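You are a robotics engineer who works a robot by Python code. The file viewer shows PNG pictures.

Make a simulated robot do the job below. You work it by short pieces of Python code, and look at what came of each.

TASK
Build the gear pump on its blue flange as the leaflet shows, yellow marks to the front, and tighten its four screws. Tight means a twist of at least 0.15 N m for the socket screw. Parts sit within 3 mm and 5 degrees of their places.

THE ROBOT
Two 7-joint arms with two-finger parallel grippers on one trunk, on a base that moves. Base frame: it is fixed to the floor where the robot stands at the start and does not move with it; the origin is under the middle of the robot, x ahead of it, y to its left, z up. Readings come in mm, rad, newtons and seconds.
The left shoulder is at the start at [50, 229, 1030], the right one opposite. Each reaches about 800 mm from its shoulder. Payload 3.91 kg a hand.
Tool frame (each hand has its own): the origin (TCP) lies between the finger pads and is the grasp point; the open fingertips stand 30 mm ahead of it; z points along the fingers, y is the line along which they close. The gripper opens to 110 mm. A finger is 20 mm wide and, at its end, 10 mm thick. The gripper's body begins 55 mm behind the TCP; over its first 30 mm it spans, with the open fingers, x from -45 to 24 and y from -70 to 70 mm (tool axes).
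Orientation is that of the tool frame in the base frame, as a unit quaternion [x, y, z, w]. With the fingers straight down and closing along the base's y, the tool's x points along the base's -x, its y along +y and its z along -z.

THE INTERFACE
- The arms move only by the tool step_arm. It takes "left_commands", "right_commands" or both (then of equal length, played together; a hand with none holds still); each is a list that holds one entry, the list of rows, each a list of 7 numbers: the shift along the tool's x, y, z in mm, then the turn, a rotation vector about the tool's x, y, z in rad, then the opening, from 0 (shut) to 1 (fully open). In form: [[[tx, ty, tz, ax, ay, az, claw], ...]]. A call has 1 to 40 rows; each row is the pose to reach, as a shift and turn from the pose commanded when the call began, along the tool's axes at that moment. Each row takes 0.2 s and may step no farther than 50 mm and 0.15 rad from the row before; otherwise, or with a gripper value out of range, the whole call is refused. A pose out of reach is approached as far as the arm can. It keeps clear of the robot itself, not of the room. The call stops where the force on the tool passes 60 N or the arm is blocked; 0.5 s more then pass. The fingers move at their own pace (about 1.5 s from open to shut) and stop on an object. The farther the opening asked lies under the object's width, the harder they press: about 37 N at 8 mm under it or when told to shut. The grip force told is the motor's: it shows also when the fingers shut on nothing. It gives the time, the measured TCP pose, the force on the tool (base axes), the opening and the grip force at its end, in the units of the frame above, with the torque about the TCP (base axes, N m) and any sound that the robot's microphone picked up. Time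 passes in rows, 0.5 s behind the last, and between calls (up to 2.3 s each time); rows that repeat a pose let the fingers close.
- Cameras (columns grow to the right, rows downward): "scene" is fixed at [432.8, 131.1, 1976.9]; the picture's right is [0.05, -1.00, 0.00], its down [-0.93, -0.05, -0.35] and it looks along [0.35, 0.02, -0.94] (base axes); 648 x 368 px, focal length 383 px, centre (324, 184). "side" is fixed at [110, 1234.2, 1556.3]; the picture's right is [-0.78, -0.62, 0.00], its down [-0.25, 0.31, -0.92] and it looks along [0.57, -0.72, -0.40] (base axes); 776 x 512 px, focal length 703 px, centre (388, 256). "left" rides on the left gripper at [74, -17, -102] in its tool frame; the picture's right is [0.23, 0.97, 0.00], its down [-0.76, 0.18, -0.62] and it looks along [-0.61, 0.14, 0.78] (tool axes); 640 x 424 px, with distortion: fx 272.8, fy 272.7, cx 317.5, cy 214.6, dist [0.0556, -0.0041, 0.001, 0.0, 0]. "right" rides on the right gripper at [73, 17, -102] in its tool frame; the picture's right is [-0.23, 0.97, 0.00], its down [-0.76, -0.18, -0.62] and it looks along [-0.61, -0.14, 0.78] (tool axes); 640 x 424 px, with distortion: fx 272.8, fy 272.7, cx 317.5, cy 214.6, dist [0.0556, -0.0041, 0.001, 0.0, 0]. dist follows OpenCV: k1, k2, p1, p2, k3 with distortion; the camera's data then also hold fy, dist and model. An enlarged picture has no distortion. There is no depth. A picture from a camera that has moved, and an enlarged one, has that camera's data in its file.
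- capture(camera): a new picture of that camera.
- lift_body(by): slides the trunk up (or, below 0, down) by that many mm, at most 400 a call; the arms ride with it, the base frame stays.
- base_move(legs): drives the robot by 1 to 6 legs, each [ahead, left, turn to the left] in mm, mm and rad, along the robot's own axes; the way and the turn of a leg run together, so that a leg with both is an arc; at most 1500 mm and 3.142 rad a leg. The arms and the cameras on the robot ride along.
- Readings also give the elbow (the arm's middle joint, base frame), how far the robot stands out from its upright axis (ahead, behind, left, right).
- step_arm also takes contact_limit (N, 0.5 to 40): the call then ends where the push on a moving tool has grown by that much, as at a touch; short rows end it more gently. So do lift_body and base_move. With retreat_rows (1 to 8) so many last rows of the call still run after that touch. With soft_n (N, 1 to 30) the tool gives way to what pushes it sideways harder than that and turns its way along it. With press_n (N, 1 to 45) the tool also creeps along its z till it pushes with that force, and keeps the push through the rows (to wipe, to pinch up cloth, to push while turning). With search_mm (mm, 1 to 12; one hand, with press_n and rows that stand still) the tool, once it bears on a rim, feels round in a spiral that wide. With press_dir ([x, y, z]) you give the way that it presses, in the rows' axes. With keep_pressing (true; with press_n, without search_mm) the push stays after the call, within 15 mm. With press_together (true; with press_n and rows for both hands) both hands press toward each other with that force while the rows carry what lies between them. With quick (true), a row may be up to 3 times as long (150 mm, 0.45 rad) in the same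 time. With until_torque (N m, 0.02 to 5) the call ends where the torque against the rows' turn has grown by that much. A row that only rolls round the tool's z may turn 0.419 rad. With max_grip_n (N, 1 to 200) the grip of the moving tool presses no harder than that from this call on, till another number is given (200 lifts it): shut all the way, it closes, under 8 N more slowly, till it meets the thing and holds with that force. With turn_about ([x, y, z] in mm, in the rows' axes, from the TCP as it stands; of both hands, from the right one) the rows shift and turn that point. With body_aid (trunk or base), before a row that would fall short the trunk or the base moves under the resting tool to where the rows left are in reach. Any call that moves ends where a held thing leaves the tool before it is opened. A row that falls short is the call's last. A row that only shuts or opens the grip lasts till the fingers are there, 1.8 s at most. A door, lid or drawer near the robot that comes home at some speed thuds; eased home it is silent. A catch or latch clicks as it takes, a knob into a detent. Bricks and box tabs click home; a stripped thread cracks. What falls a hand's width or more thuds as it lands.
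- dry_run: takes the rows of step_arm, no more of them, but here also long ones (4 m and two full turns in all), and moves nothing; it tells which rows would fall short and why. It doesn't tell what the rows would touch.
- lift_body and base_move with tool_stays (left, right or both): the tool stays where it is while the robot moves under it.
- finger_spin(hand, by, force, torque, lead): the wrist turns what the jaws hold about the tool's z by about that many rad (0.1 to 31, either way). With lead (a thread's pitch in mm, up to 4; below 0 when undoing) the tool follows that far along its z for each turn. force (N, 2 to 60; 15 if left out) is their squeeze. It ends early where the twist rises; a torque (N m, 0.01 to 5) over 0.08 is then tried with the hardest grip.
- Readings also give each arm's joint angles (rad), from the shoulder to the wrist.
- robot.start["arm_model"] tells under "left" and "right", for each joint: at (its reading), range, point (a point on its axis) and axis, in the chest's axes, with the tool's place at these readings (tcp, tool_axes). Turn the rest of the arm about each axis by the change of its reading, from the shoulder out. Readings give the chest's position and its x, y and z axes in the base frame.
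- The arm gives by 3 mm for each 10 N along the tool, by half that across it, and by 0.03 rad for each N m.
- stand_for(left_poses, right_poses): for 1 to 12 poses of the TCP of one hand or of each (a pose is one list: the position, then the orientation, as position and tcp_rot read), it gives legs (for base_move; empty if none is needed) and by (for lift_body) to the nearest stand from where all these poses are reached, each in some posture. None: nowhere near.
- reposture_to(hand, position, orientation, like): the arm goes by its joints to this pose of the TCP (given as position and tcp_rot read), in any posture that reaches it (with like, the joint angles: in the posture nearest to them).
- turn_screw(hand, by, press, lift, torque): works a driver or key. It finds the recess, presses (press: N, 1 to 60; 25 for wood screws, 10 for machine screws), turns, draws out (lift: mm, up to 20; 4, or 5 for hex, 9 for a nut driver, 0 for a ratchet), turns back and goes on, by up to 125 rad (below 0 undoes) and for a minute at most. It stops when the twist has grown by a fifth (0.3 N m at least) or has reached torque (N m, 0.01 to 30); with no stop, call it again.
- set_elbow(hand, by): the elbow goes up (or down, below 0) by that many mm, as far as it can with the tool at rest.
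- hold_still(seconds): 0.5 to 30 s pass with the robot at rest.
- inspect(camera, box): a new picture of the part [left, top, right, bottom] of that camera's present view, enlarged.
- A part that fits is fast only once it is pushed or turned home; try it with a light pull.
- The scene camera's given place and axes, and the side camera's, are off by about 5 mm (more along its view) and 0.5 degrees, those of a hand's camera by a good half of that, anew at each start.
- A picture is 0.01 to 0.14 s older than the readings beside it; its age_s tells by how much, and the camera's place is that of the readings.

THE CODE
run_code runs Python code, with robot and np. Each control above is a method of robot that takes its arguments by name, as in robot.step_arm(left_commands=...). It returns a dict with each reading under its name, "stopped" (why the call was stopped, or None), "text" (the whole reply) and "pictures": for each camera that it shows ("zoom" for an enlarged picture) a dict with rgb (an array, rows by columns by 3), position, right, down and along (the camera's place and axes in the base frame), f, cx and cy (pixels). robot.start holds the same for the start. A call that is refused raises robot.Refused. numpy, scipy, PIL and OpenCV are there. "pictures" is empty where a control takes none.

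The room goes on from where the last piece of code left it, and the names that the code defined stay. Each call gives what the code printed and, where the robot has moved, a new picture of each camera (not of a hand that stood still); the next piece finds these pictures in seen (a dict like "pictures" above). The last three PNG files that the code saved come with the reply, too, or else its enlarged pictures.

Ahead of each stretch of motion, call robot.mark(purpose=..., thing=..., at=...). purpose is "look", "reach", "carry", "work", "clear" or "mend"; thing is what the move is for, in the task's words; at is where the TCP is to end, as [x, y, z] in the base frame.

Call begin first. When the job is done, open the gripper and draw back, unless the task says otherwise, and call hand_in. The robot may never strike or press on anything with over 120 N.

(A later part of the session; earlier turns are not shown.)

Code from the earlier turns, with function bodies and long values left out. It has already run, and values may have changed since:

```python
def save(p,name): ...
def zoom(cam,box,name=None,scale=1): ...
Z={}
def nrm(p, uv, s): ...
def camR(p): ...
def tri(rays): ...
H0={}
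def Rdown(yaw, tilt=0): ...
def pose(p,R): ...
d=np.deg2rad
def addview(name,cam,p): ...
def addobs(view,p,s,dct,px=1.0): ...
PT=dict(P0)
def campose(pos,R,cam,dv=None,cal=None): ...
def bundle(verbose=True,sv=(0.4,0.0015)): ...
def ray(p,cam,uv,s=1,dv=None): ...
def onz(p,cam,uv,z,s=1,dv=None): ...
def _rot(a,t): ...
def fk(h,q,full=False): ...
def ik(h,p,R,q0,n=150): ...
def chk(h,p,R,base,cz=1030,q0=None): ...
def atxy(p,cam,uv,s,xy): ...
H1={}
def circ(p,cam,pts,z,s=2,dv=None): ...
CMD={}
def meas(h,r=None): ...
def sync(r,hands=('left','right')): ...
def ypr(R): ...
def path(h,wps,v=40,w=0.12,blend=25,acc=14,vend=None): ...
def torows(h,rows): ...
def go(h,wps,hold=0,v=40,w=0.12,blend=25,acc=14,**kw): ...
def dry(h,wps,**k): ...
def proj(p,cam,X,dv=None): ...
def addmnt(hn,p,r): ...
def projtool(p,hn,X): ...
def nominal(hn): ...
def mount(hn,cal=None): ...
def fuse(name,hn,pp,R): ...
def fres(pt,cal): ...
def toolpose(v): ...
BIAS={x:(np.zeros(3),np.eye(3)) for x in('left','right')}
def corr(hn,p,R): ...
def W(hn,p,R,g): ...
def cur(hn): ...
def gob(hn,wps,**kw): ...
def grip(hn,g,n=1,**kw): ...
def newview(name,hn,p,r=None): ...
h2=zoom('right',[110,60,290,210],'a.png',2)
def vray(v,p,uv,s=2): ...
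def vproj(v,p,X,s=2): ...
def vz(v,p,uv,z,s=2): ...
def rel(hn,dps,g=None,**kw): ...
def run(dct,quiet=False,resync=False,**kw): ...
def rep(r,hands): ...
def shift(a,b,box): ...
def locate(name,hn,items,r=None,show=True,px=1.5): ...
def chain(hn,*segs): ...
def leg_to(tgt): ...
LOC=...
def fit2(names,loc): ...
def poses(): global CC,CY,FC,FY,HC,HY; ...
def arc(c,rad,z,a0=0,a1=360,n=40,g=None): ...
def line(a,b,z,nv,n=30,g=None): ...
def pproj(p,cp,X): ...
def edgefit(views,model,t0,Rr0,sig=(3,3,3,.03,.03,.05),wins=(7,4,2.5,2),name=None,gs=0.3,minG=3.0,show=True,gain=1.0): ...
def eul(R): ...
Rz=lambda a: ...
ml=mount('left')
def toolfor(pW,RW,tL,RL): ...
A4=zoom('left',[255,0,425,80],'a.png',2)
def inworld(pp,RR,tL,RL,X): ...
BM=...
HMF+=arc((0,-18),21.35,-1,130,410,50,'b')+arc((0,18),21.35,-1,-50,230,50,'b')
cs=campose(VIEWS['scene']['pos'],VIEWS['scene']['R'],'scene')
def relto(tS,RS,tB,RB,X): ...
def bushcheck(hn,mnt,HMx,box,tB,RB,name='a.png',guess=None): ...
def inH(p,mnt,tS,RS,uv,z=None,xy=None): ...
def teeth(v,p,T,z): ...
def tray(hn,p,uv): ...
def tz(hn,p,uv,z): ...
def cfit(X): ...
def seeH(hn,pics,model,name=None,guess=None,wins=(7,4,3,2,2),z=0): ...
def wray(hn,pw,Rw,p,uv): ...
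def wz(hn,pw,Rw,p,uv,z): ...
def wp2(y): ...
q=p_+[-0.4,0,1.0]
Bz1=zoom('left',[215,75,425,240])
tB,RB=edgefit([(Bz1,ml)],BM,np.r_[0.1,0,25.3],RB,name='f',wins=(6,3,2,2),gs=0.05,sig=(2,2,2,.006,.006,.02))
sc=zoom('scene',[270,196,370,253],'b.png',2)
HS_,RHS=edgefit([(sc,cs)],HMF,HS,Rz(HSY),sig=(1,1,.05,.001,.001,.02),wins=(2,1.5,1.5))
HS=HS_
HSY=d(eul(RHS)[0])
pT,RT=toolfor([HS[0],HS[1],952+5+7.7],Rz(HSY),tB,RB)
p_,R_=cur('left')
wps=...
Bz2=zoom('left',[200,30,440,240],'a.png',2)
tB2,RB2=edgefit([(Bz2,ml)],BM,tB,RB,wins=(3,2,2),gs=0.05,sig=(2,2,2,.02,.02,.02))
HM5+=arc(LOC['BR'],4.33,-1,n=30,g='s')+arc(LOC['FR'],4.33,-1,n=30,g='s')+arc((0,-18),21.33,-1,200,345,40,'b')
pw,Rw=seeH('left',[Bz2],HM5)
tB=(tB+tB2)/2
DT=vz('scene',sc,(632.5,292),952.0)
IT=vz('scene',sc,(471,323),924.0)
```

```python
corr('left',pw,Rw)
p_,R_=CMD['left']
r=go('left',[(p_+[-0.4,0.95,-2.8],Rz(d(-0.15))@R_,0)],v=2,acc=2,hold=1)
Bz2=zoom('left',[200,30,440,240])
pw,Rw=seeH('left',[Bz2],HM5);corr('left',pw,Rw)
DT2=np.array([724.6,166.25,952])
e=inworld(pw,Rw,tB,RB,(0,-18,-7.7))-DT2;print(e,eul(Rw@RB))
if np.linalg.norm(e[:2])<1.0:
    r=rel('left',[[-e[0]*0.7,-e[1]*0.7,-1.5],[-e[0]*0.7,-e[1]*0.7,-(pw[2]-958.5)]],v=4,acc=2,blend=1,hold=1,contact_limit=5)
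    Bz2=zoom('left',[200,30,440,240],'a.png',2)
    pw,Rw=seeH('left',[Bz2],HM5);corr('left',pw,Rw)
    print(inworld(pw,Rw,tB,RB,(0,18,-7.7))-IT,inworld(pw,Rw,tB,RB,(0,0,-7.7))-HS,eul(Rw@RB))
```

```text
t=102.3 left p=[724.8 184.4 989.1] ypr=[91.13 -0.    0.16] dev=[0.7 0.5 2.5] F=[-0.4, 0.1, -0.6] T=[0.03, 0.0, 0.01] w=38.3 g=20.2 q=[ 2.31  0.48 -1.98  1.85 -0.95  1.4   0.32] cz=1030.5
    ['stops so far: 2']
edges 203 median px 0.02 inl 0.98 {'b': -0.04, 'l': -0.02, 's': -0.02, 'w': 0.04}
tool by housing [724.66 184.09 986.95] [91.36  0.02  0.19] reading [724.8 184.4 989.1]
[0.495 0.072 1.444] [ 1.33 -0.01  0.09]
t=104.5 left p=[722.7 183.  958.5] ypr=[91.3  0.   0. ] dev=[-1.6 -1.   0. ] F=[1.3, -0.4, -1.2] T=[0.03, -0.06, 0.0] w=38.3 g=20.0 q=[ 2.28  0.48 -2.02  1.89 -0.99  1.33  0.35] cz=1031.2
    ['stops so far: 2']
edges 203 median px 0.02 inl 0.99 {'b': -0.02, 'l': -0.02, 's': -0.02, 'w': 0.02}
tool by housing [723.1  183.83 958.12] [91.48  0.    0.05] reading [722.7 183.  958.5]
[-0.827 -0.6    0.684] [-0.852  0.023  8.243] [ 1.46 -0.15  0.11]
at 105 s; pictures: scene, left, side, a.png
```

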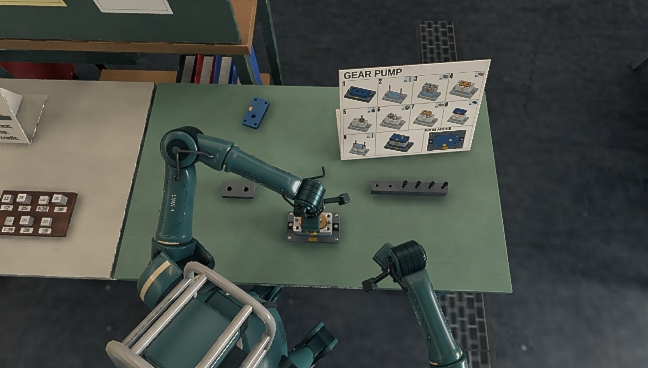

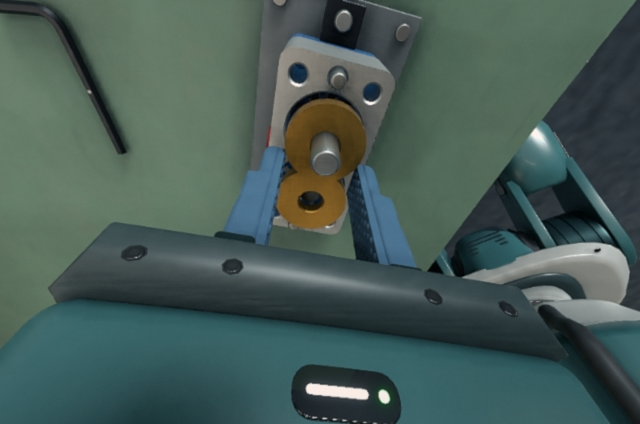

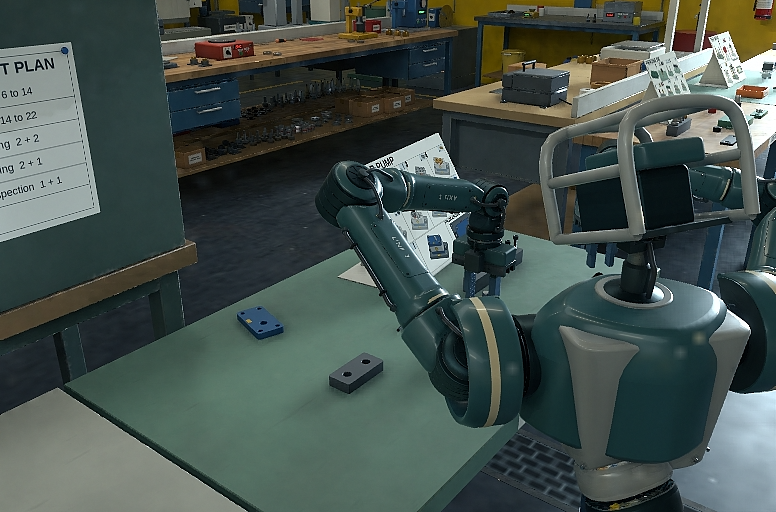

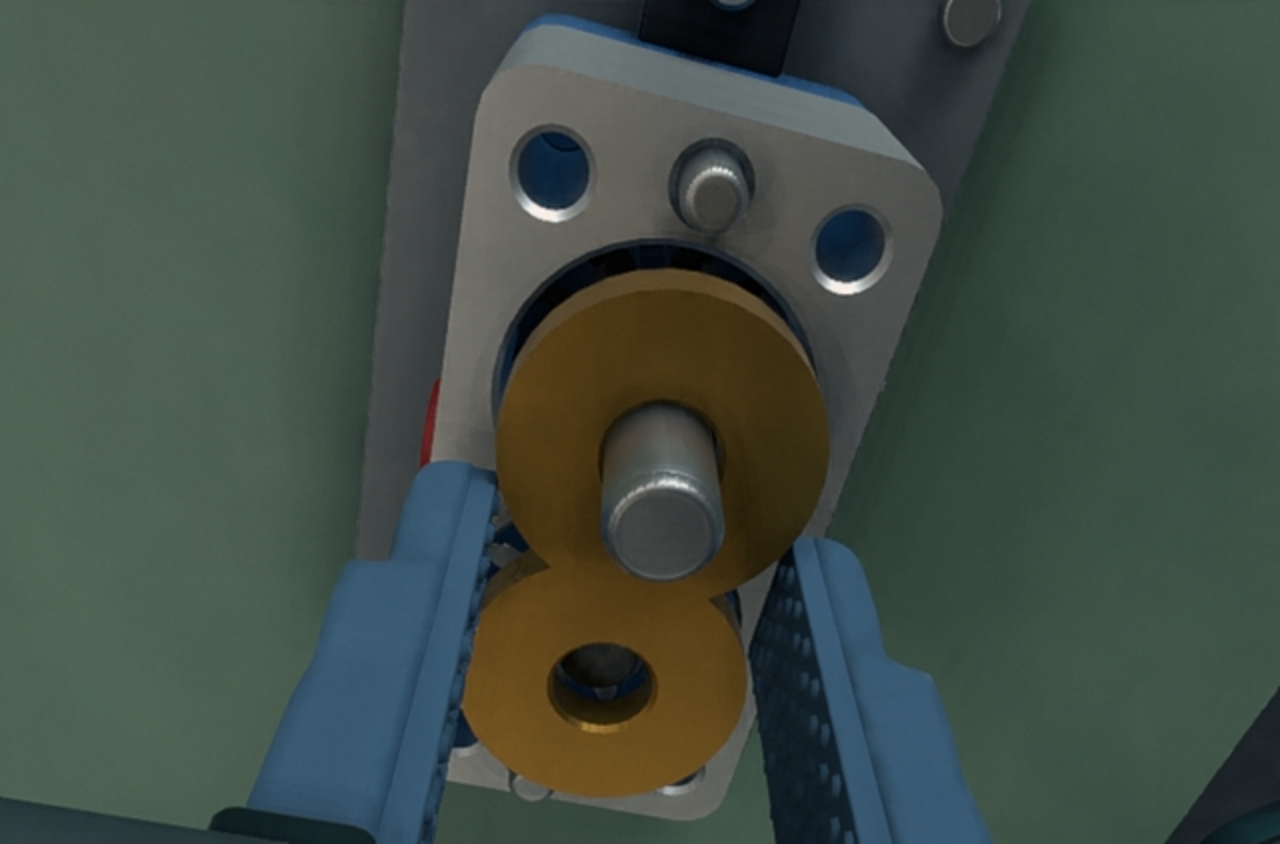

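```python
p_,R_=CMD['left'];R2=Rz(d(-0.25))@R_
r=go('left',[(p_+[0.95,0.15,-0.5],R2,0),(p_+[0.95,0.15,-11.3],R2,0)],v=2,acc=1.5,blend=0.4,hold=1,contact_limit=5)
Bz2=zoom('left',[200,30,440,240],'a.png',2)
pw,Rw=seeH('left',[Bz2],HM5);corr('left',pw,Rw)
tB2,RB2=edgefit([(Bz2,ml)],BM[:140],tB,RB,wins=(3,2,2),gs=0.05,sig=(2,2,2,.02,.02,.02));print(tB2,eul(RB.T@RB2))
print(inworld(pw,Rw,tB,RB,(0,0,-7.7))-HS,eul(Rw@RB))
```

```text
t=106.3 left p=[724.1 183.9 947.1] ypr=[90.97  0.16  0.16] dev=[ 0.  -0.1  0.3] F=[-0.1, -0.7, 0.3] T=[0.07, -0.04, 0.03] w=38.3 g=20.4 q=[ 2.26  0.48 -2.04  1.91 -1.02  1.3   0.35] cz=1031.3
    ['stops so far: 2']
edges 178 median px 0.01 inl 0.97 {'b': -0.05, 'l': -0.02, 's': -0.02, 'w': 0.03}
tool by housing [724.35 184.14 946.97] [91.02  0.19  0.15] reading [724.1 183.9 947.1]
edges 132 median px 0.25 inl 0.92 {'o': -0.04}
[-0.28  -0.086 26.014] [0.   0.03 0.1 ]
[ 0.337  0.216 -2.906] [ 1.   -0.05 -0.07]
at 106 s; pictures: scene, left, side, a.png
```

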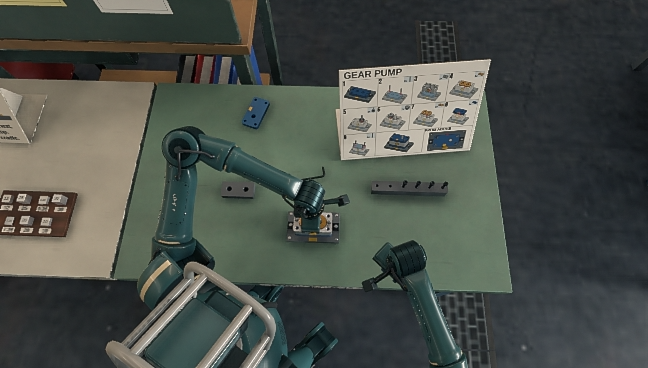

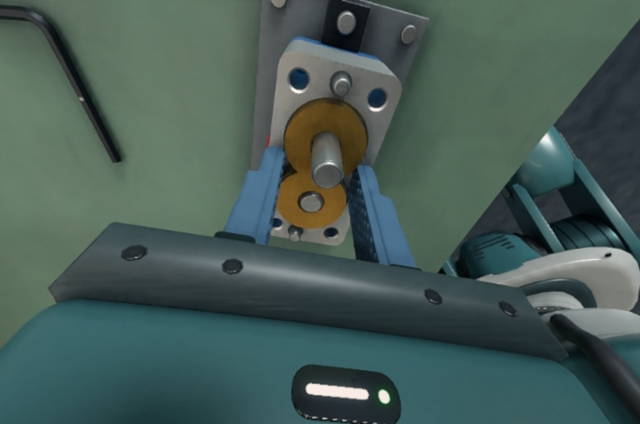

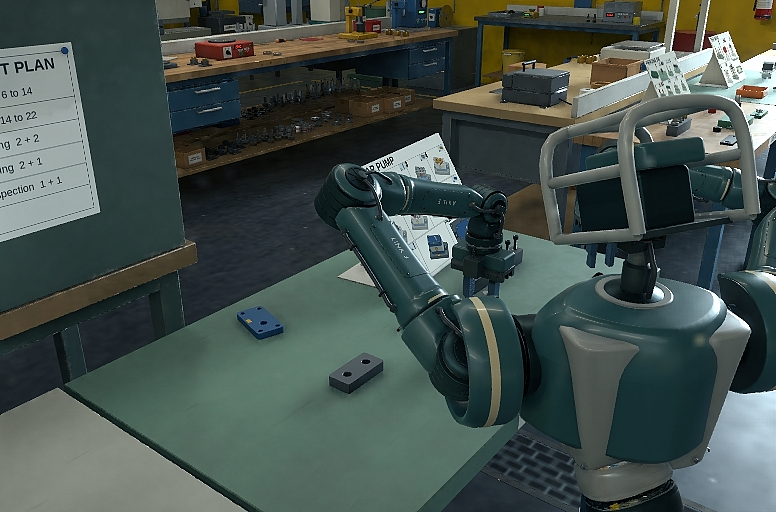

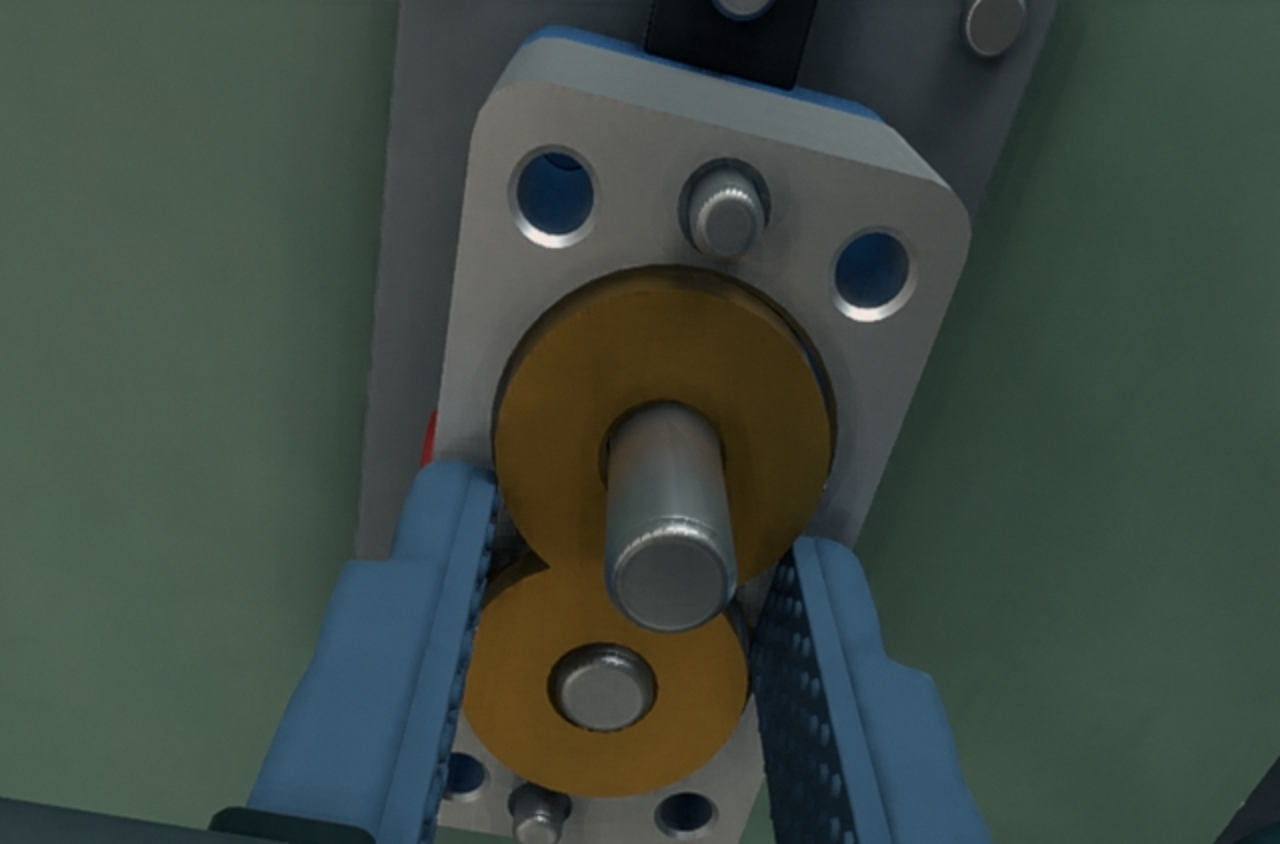

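```python
robot.mark(purpose='clear',thing='upper bush plate',at=[724,184,947])
r=grip('left',0.47,max_grip_n=200)
Bz2=zoom('left',[200,30,440,240],'a.png',2)
pw,Rw=seeH('left',[Bz2],HM5[:-40]+line((-18,55),(-4,55),0,(0,1),12,'l'));corr('left',pw,Rw)
tS,RS=Rw.T@(HS-pw),Rw.T@Rz(HSY)
```

```text
t=107.0 left p=[723.9 183.8 947.1] ypr=[90.97  0.16  0.  ] dev=[-0.4 -0.3  0.1] F=[1.2, 0.5, 3.2] T=[0.03, 0.05, 0.01] w=51.8 g=0.0 q=[ 2.26  0.48 -2.04  1.91 -1.02  1.3   0.35] cz=1031.2
    ['stops so far: 2']
edges 170 median px 0.03 inl 0.99 {'l': -0.01, 's': -0.02, 'w': 0.02}
tool by housing [724.36 183.94 947.02] [91.01  0.13  0.02] reading [723.9 183.8 947.1]
at 107 s; pictures: scene, left, side, a.png
```

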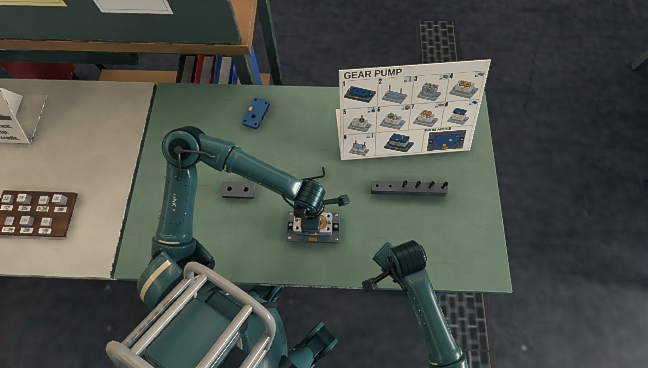

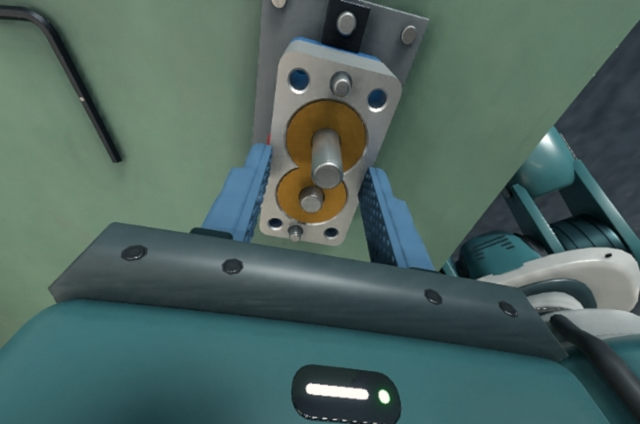

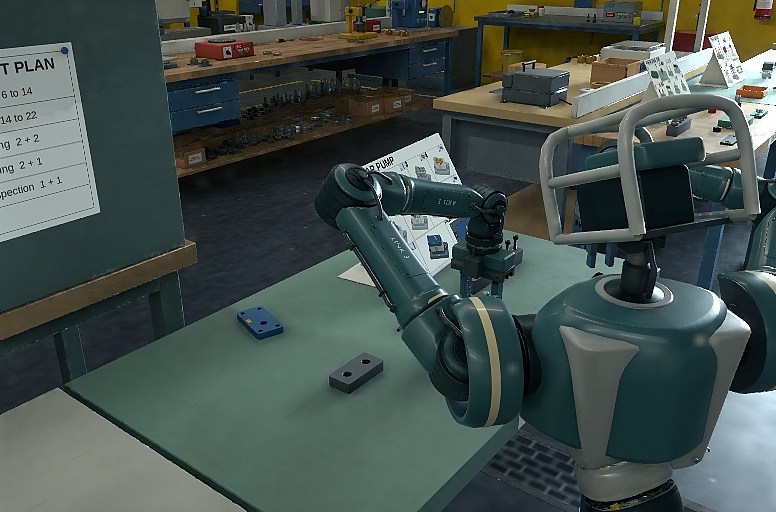

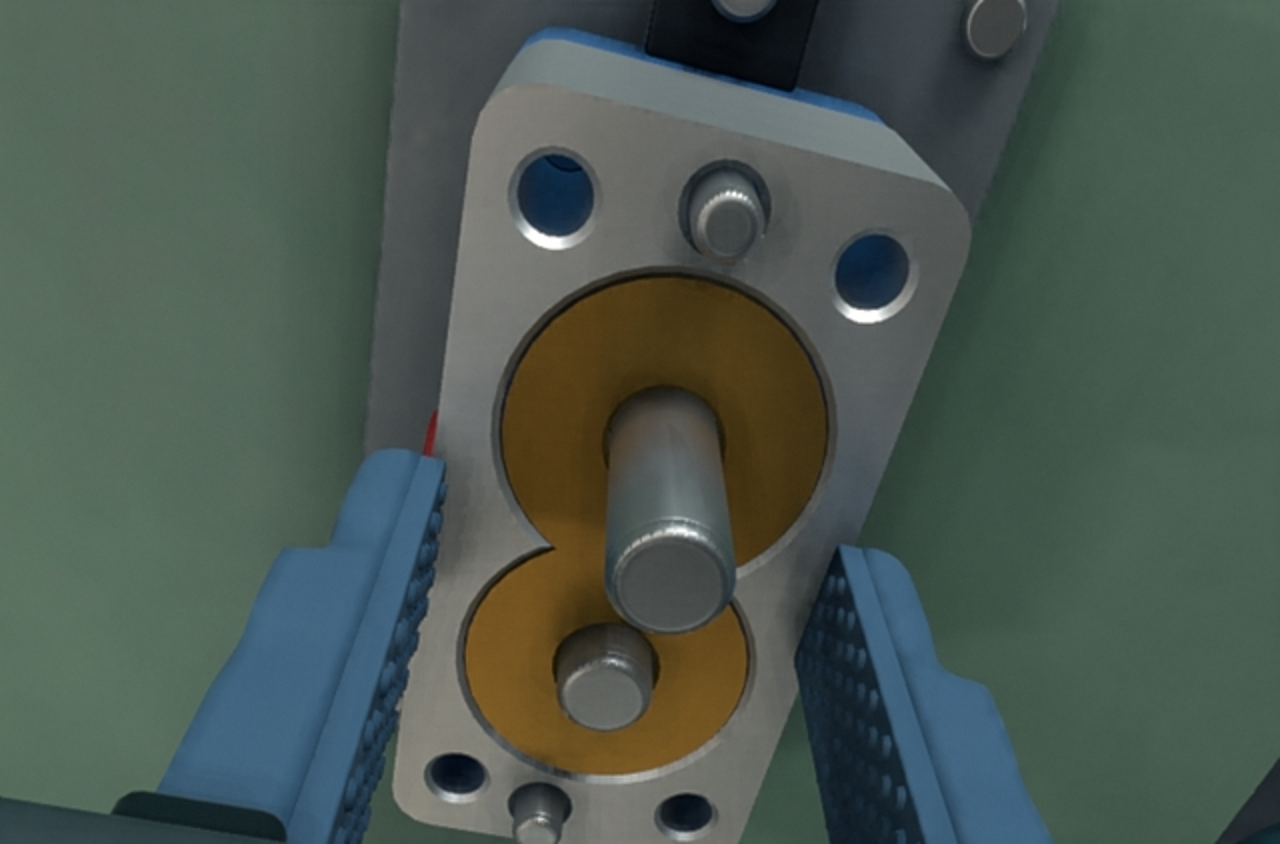

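```python
Rc=Rdown(CY+np.pi/2)
robot.mark(purpose='reach',thing='blue cover',at=[float(CC[0]),float(CC[1]),884])
p_,R_=cur('left')
wps=[(p_+[0,0,50],R_,0.5),([800,240,1003],Rdown(d(65)),0.6),([1075,392,945],Rc,0.68),([CC[0],CC[1],915],Rc,0.68),([CC[0],CC[1],885],Rc,0.68)]
dry('left',[W('left',*x) for x in wps],blend=12)
r=gob('left',wps,blend=12,hold=1)
Cz=zoom('left',[190,40,450,260],'a.png',2)
sc=zoom('scene',[270,196,370,253],'b.png',2)
```

```text
22 every row is in reach
t=111.9 left p=[1109.7  407.   886. ] ypr=[-17.14  -0.03  -0.23] dev=[-1.7  1.7  1. ] F=[0.6, 0.5, -0.1] T=[-0.02, 0.01, -0.01] w=74.1 g=0.0 q=[ 1.86  0.92 -2.    0.87 -1.31  1.54 -2.83] cz=1029.6
    ['stops so far: 2']
at 112 s; pictures: scene, left, side, a.png, b.png
```

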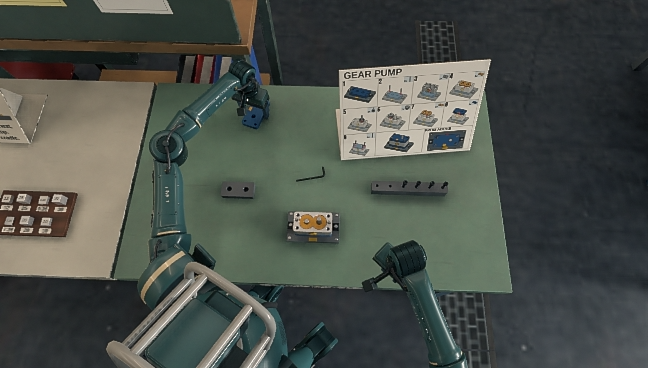

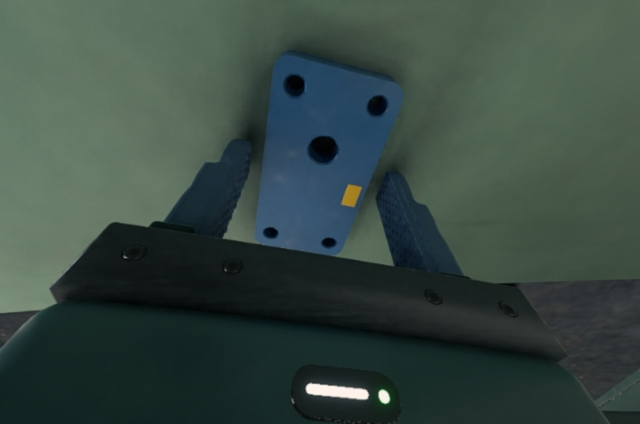

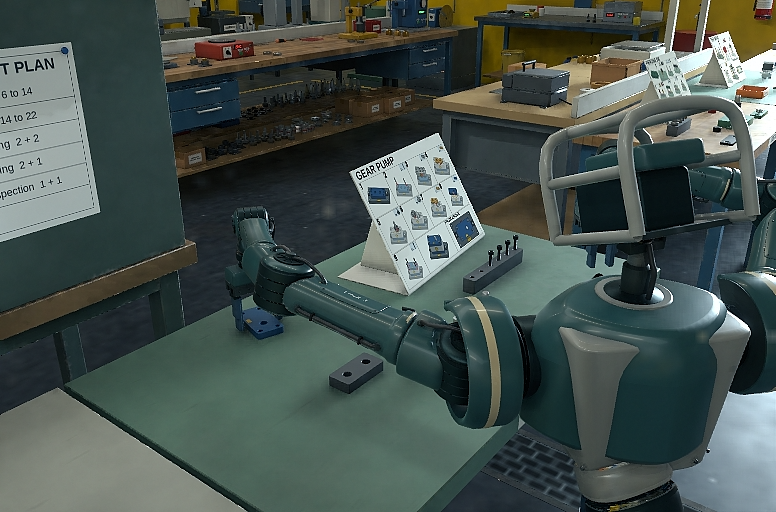

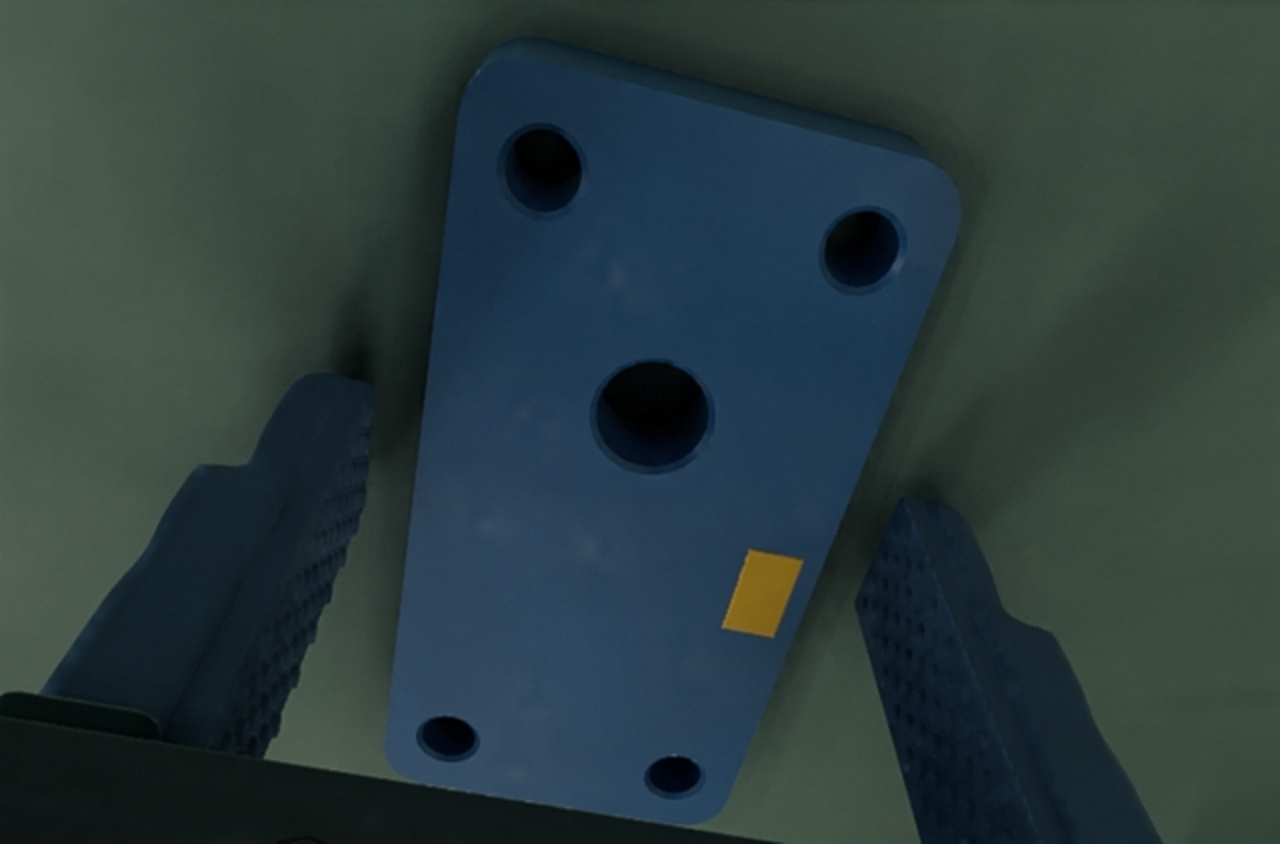

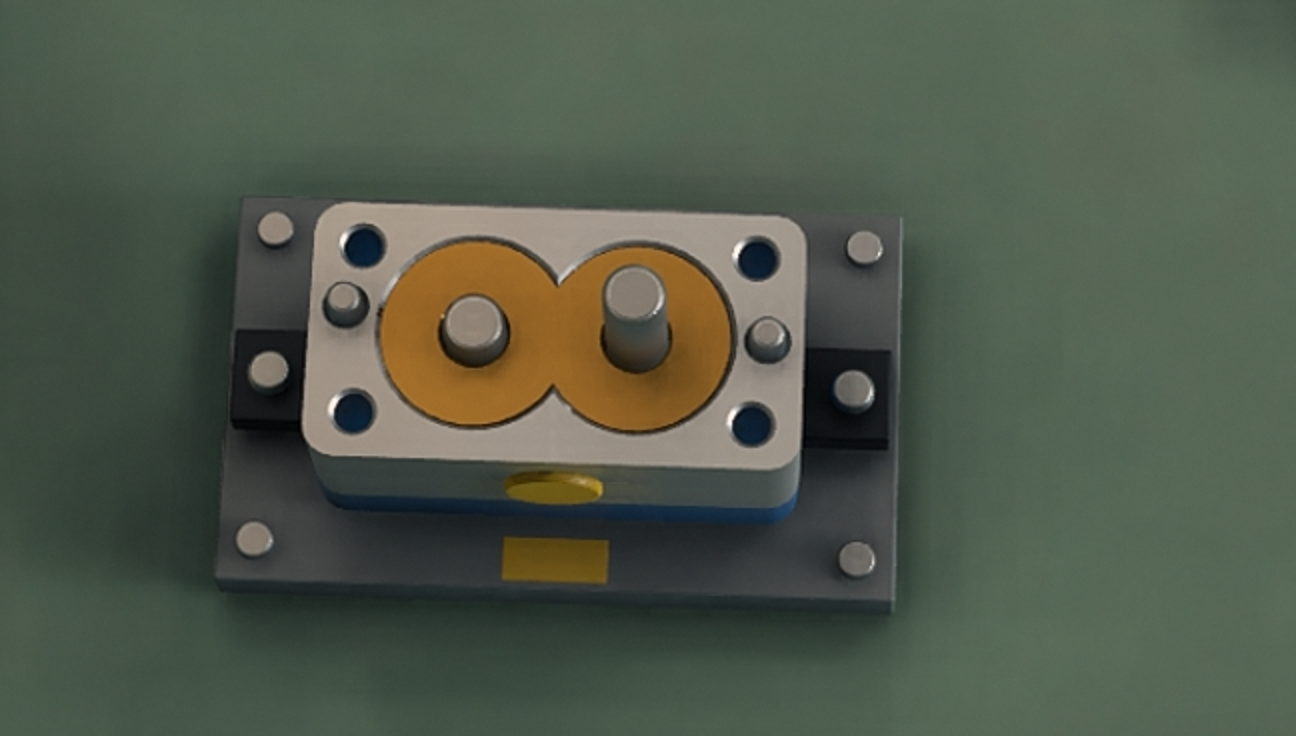

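```python
CM=line((29,-46),(29,46),0,(1,0),60,'w')+line((-29,-46),(-29,46),0,(-1,0),60,'w')+line((-20,-55),(20,-55),0,(0,-1),30,'l')
for k in ['BR','FR','BL','FL']: CM+=arc(LOC[k],4.35,-1,n=24,g='s')
CM+=arc((0,-18),7.3,-1,n=36,g='b')
pp,RR=locate('L10','left',[(Cz,{'cBR':(543,172),'cFR':(862,250.5),'cS':(652.5,417),'cBL':(448,738.5),'cFL':(674.5,777.5)})],px=2);corr('left',pp,RR)
tC=RR.T@(CC-pp);print(tC)
dl=RR@(tC-[0,0,20.5]);p_,R_=CMD['left']
r=run({'left':[(p_+dl*0.6,R_,0.63),(p_+dl,R_,0.58),(p_+dl,R_,0.0)]})
Cg=zoom('left',[190,40,450,260])
pp,RR=meas('left')
tC,RC=edgefit([(Cg,ml)],CM,np.array([0,0,20.5]),RR.T@Rz(CY),name='f',wins=(8,5,3,2,2),gs=0.1,sig=(2,2,2,.006,.006,.02),minG=2,gain=1.6);print(tC,eul(RR@RC))
```

```text
L10 tool [1110.92  406.68  885.45] [-17.03  -0.    -0.15] dv [ 0.74  0.04 -0.23] [0.   0.   0.02] res px {'cBR': [-0.2, 0.7], 'cFR': [-0.5, 0.4], 'cS': [-0.1, 0.4], 'cBL': [1.0, -0.4], 'cFL': [0.3, -0.8]}
[-0.869 -1.136 22.133]
t=113.3 left p=[1111.   404.4  884.6] ypr=[-17.14   0.08  -0.24] dev=[-0.4 -0.9  0.8] F=[-0.1, 0.3, 0.1] T=[-0.01, 0.0, 0.0] w=58.0 g=37.4 q=[ 1.85  0.91 -2.    0.86 -1.31  1.53 -2.83] cz=1029.6
    ['stops so far: 2']
edges 282 median px 0.02 inl 0.98 {'b': 0.01, 'l': 0.03, 's': -0.03, 'w': -0.01}
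[ 0.799 -0.137 20.327] [-107.24   -0.18   -0.08]
at 113 s; pictures: scene, left, side, f0.png
```

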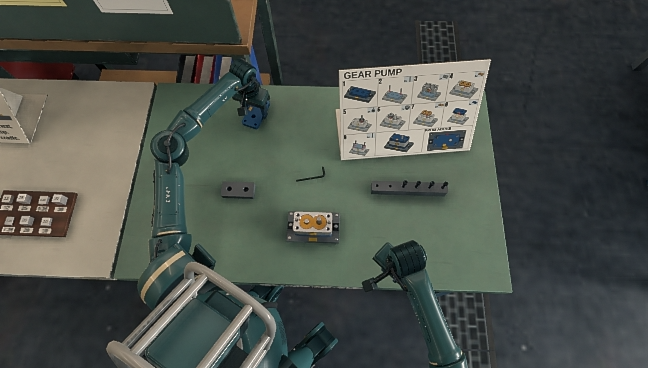

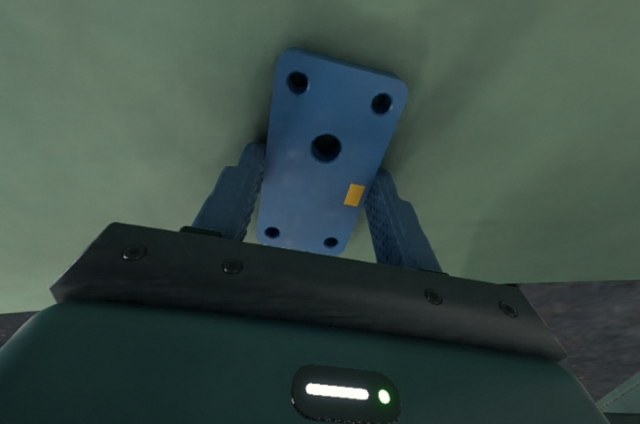

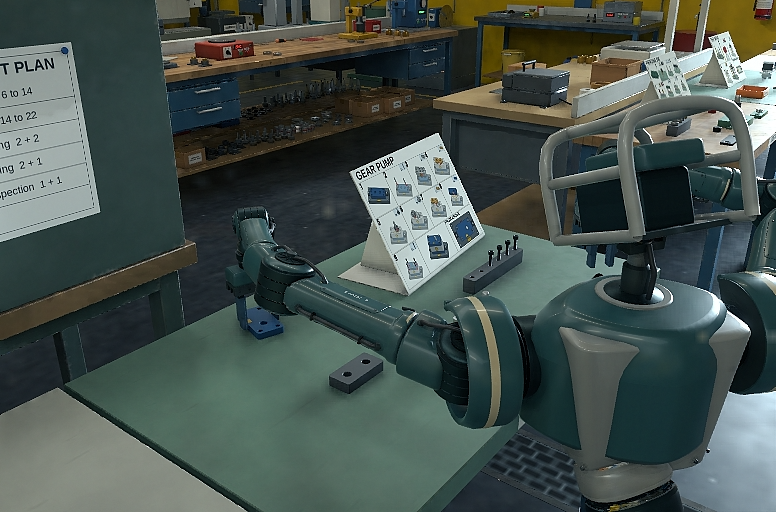

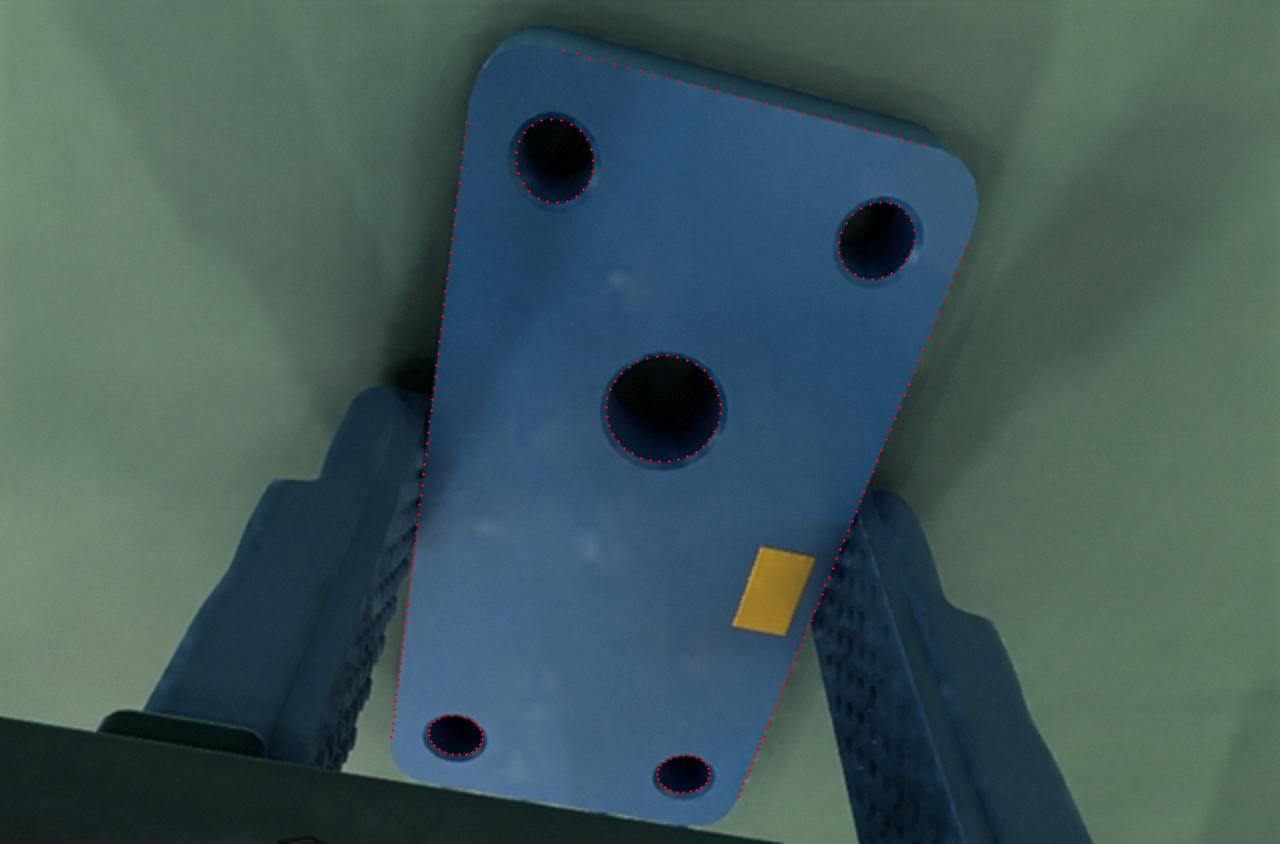

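```python
PT['bBR'],e=tri([vray('scene',Z['fl'],(864,246)),vray('R1',H1['rfl'],(649,285)),vray('L1',H1['lfl'],(176,94)),vray('R3',h2,(600,745)),vray('R0',H0['rfl'],(1010,403))]);print(PT['bBR'],np.round(e,2),Rz(-FY)@(PT['bBR']-FC))
HS_,RHS=edgefit([(sc,cs)],HMF[:276],HS,Rz(HSY),sig=(1,1,.05,.001,.001,.02),wins=(2,1.5,1.5));print(HS_,eul(RHS));HS=HS_;HSY=d(eul(RHS)[0])
DT=vz('scene',sc,(635,293),952.0);IT=vz('scene',sc,(473.5,322),924.0);PLt=vz('scene',sc,(343,296),924.1);PRt=vz('scene',sc,(768,331.5),924.1)
for nm,x,l in[('drive',DT,'R'),('idler',IT,'L'),('PL',PLt,'PL'),('PR',PRt,'PR')]: print(nm,x.round(2),(Rz(-HSY)@(x-HS))[:2]-LOC[l])
BIAS['left']=(BIAS['left'][0]*0.5,np.eye(3))
pT,RT=toolfor([HS[0],HS[1],952+5+13.3],Rz(HSY),tC,RC);print(pT,ypr(RT))
robot.mark(purpose='carry',thing='blue cover',at=[float(pT[0]),float(pT[1]),950])
p_,R_=cur('left')
wps=[(p_+[-2,0,22],R_,0),([1040,375,955],Rdown(d(-6)),0),([850,270,1014],Rdown(d(55)),0),(pT+[0,0,24],RT,0),(pT,RT,0)]
dry('left',[W('left',*x) for x in wps],blend=12,v=36,w=0.11,acc=10)
r=gob('left',wps,blend=12,hold=2,v=36,w=0.11,acc=10)
C1=zoom('left',[190,40,450,260],'a.png',2)
C2=zoom('left',[255,0,425,80],'b.png',2)
tC2,RC2=edgefit([(C1,ml)],CM,tC,RC,wins=(3,2,2),gs=0.1,sig=(2,2,2,.02,.02,.02),minG=2);print(tC2,eul(RC.T@RC2))
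```

```text
[762.469 116.118 867.344] [0.15 0.23 0.05 0.12 0.31] [ 36.953 -69.012 -13.023]
edges 261 median px 0.24 inl 0.92 {'l': 0.19, 's': 0.4, 'w': 0.14}
[724.093 184.144 916.408] [ 1.17 -0.    0.  ]
drive [724.39 165.88 952.  ] [-0.077 -0.265]
idler [723.82 202.13 924.  ] [ 0.096 -0.01 ]
PL [728.19 231.4  924.1 ] [0.063 0.167]
PR [725.08 137.08 924.1 ] [ 0.029 -0.079]
[723.914 184.938 990.627] [91.272 -0.003 -0.068]
23 every row is in reach
t=118.4 left p=[724.  184.  988.7] ypr=[91.3   0.08 -0.08] dev=[ 0.1 -0.9 -1.9] F=[0.9, 0.0, -5.1] T=[0.0, 0.02, 0.03] w=58.0 g=37.7 q=[ 2.32  0.48 -1.98  1.85 -0.95  1.4   0.33] cz=1031.6
    ['stops so far: 2']
edges 275 median px 0.04 inl 0.96 {'b': 0.02, 'l': -0.04, 's': -0.01, 'w': -0.03}
[ 0.879 -0.146 20.33 ] [-0.02  0.05  0.02]
at 118 s; pictures: scene, left, side, a.png, b.png
```

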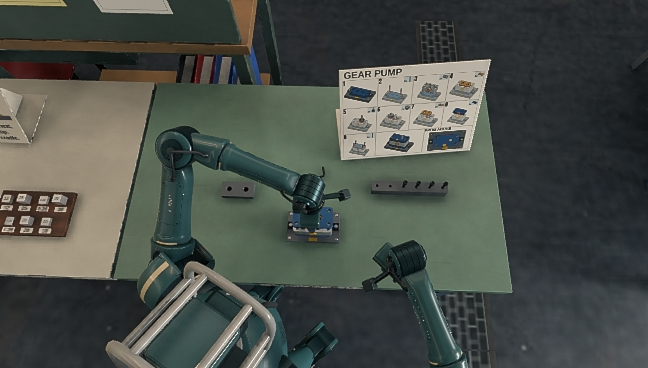

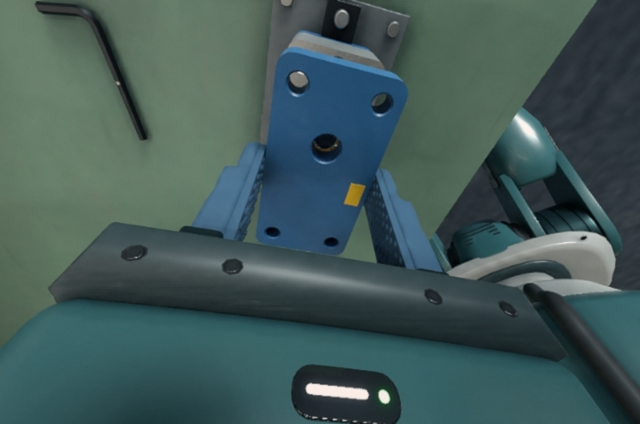

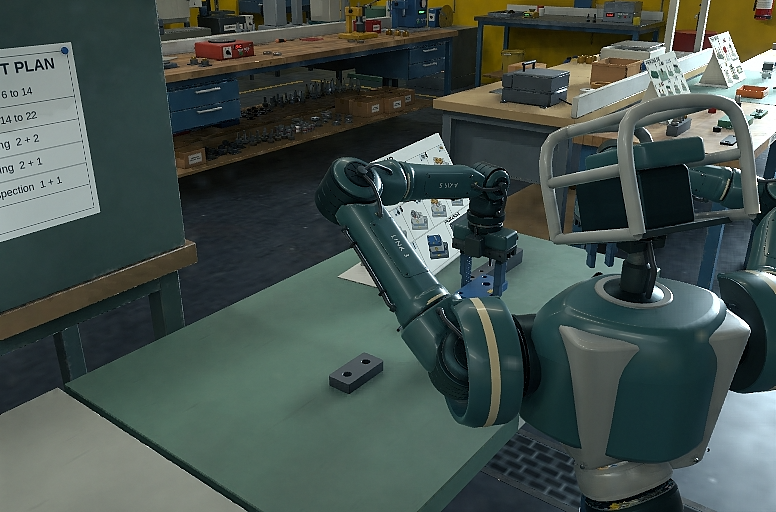

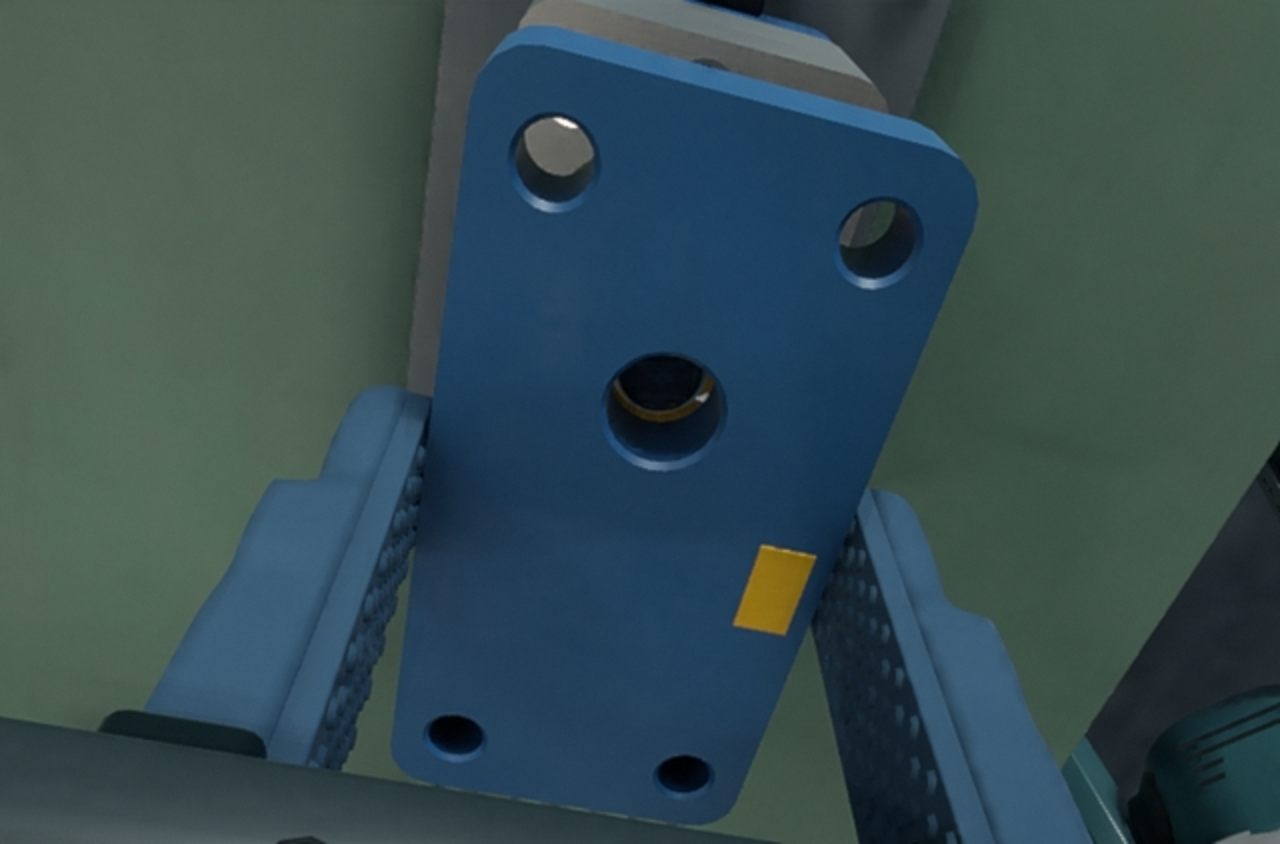

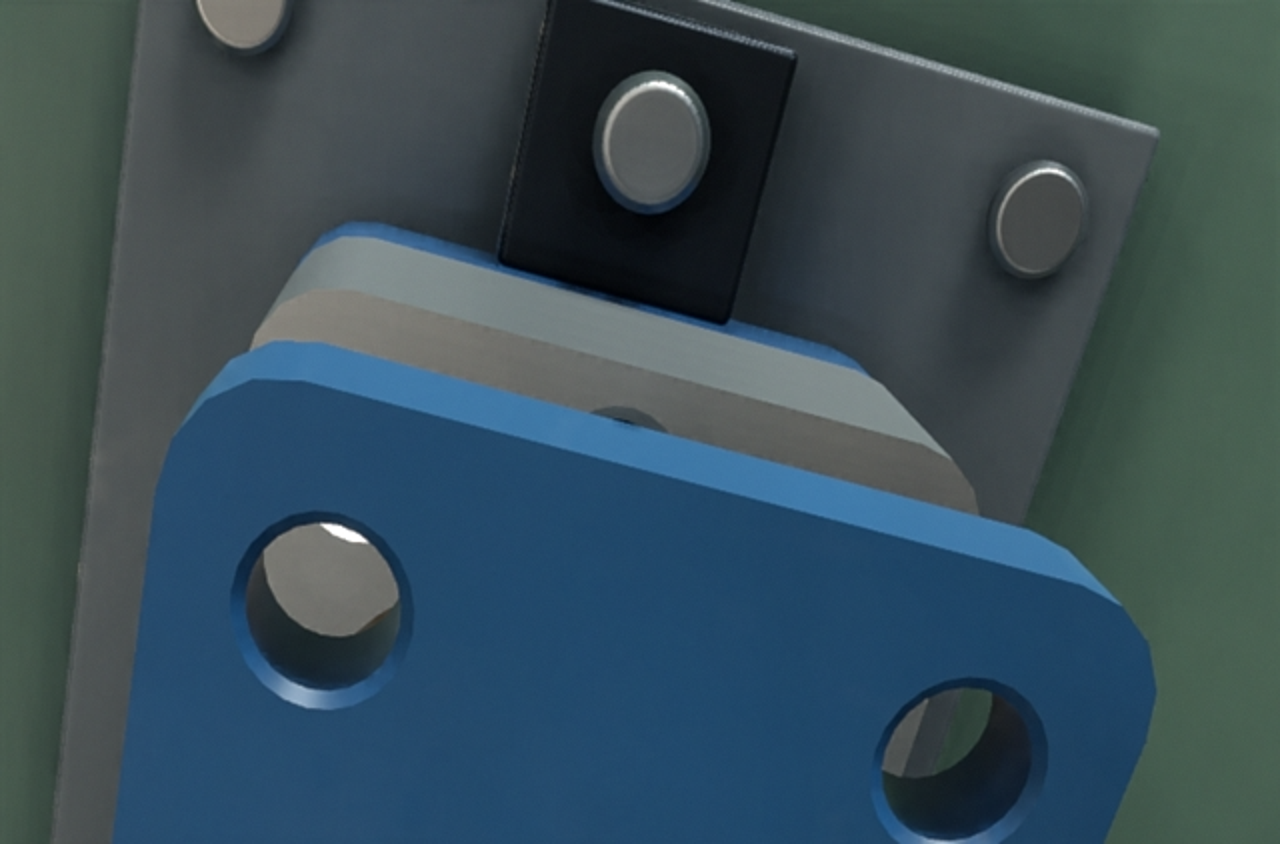

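```python
PT['DT']=DT
# reference these points on the earlier close view, so that picking bias cancels
ref={}
for k,uv in {'cR':(655,125),'bFR':(1081,208),'pFR':(1216,105)}.items(): PT[k+'2']=vz('L5',A4,uv,PT[k][2])
pp,RR=locate('L11','left',[(C2,{'cR2':(652,142),'bFR2':(1037,220),'pFR2':(1160,130)}),(C1,{'DT':(659,364)})],px=2)
tC,RC=tC2,RC2
print('housing edge',[ (Rz(-HSY)@(vz('L11',C2,uv,916.4)-HS)).round(2) for uv in[(362,292),(905,437),(628,407)]])
print(inworld(pp,RR,tC,RC,(0,-18,-13.3))-DT,inworld(pp,RR,tC,RC,(0,0,-13.3))-HS,eul(RR@RC))
```

```text
L11 tool [723.95 183.49 990.11] [91.39  0.09 -0.1 ] dv [-0.1   0.28  0.87] [-0.05 -0.01  0.02] res px {'cR2': [-1.1, -1.2], 'bFR2': [0.5, 0.8], 'pFR2': [0.3, -0.8], 'DT': [0.5, 3.2]}
housing edge [array([ 21.17, -54.89,  -0.01]), array([-20.94, -55.05,  -0.01]), array([  0.13, -52.19,  -0.01])]
[ 0.159 -1.311  4.504] [ 0.054 -1.579 40.074] [ 1.28  0.02 -0.07]
at 118 s; pictures: none, as the robot has not moved
```

```python
corr('left',pp,RR)
p_,R_=CMD['left'];R2=Rz(d(-0.1))@R_
r=go('left',[(p_+[0.1,1.35,-2.5],R2,0),(p_+[0.3,1.35,-30.3],R2,0)],v=4,acc=2,blend=1,hold=1,contact_limit=7)
C2=zoom('left',[255,0,425,80],'b.png',2)
```

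```text
t=120.8 left p=[723.9 186.  961.3] ypr=[91.21  0.16 -0.16] dev=[-0.3  1.2  1.5] F=[0.3, -0.5, -6.9] T=[-0.02, 0.0, -0.01] w=58.0 g=36.9 q=[ 2.29  0.49 -2.02  1.9  -1.    1.33  0.35] cz=1031.1
    ['stops so far: 2']
at 121 s; pictures: scene, left, side, b.png
```

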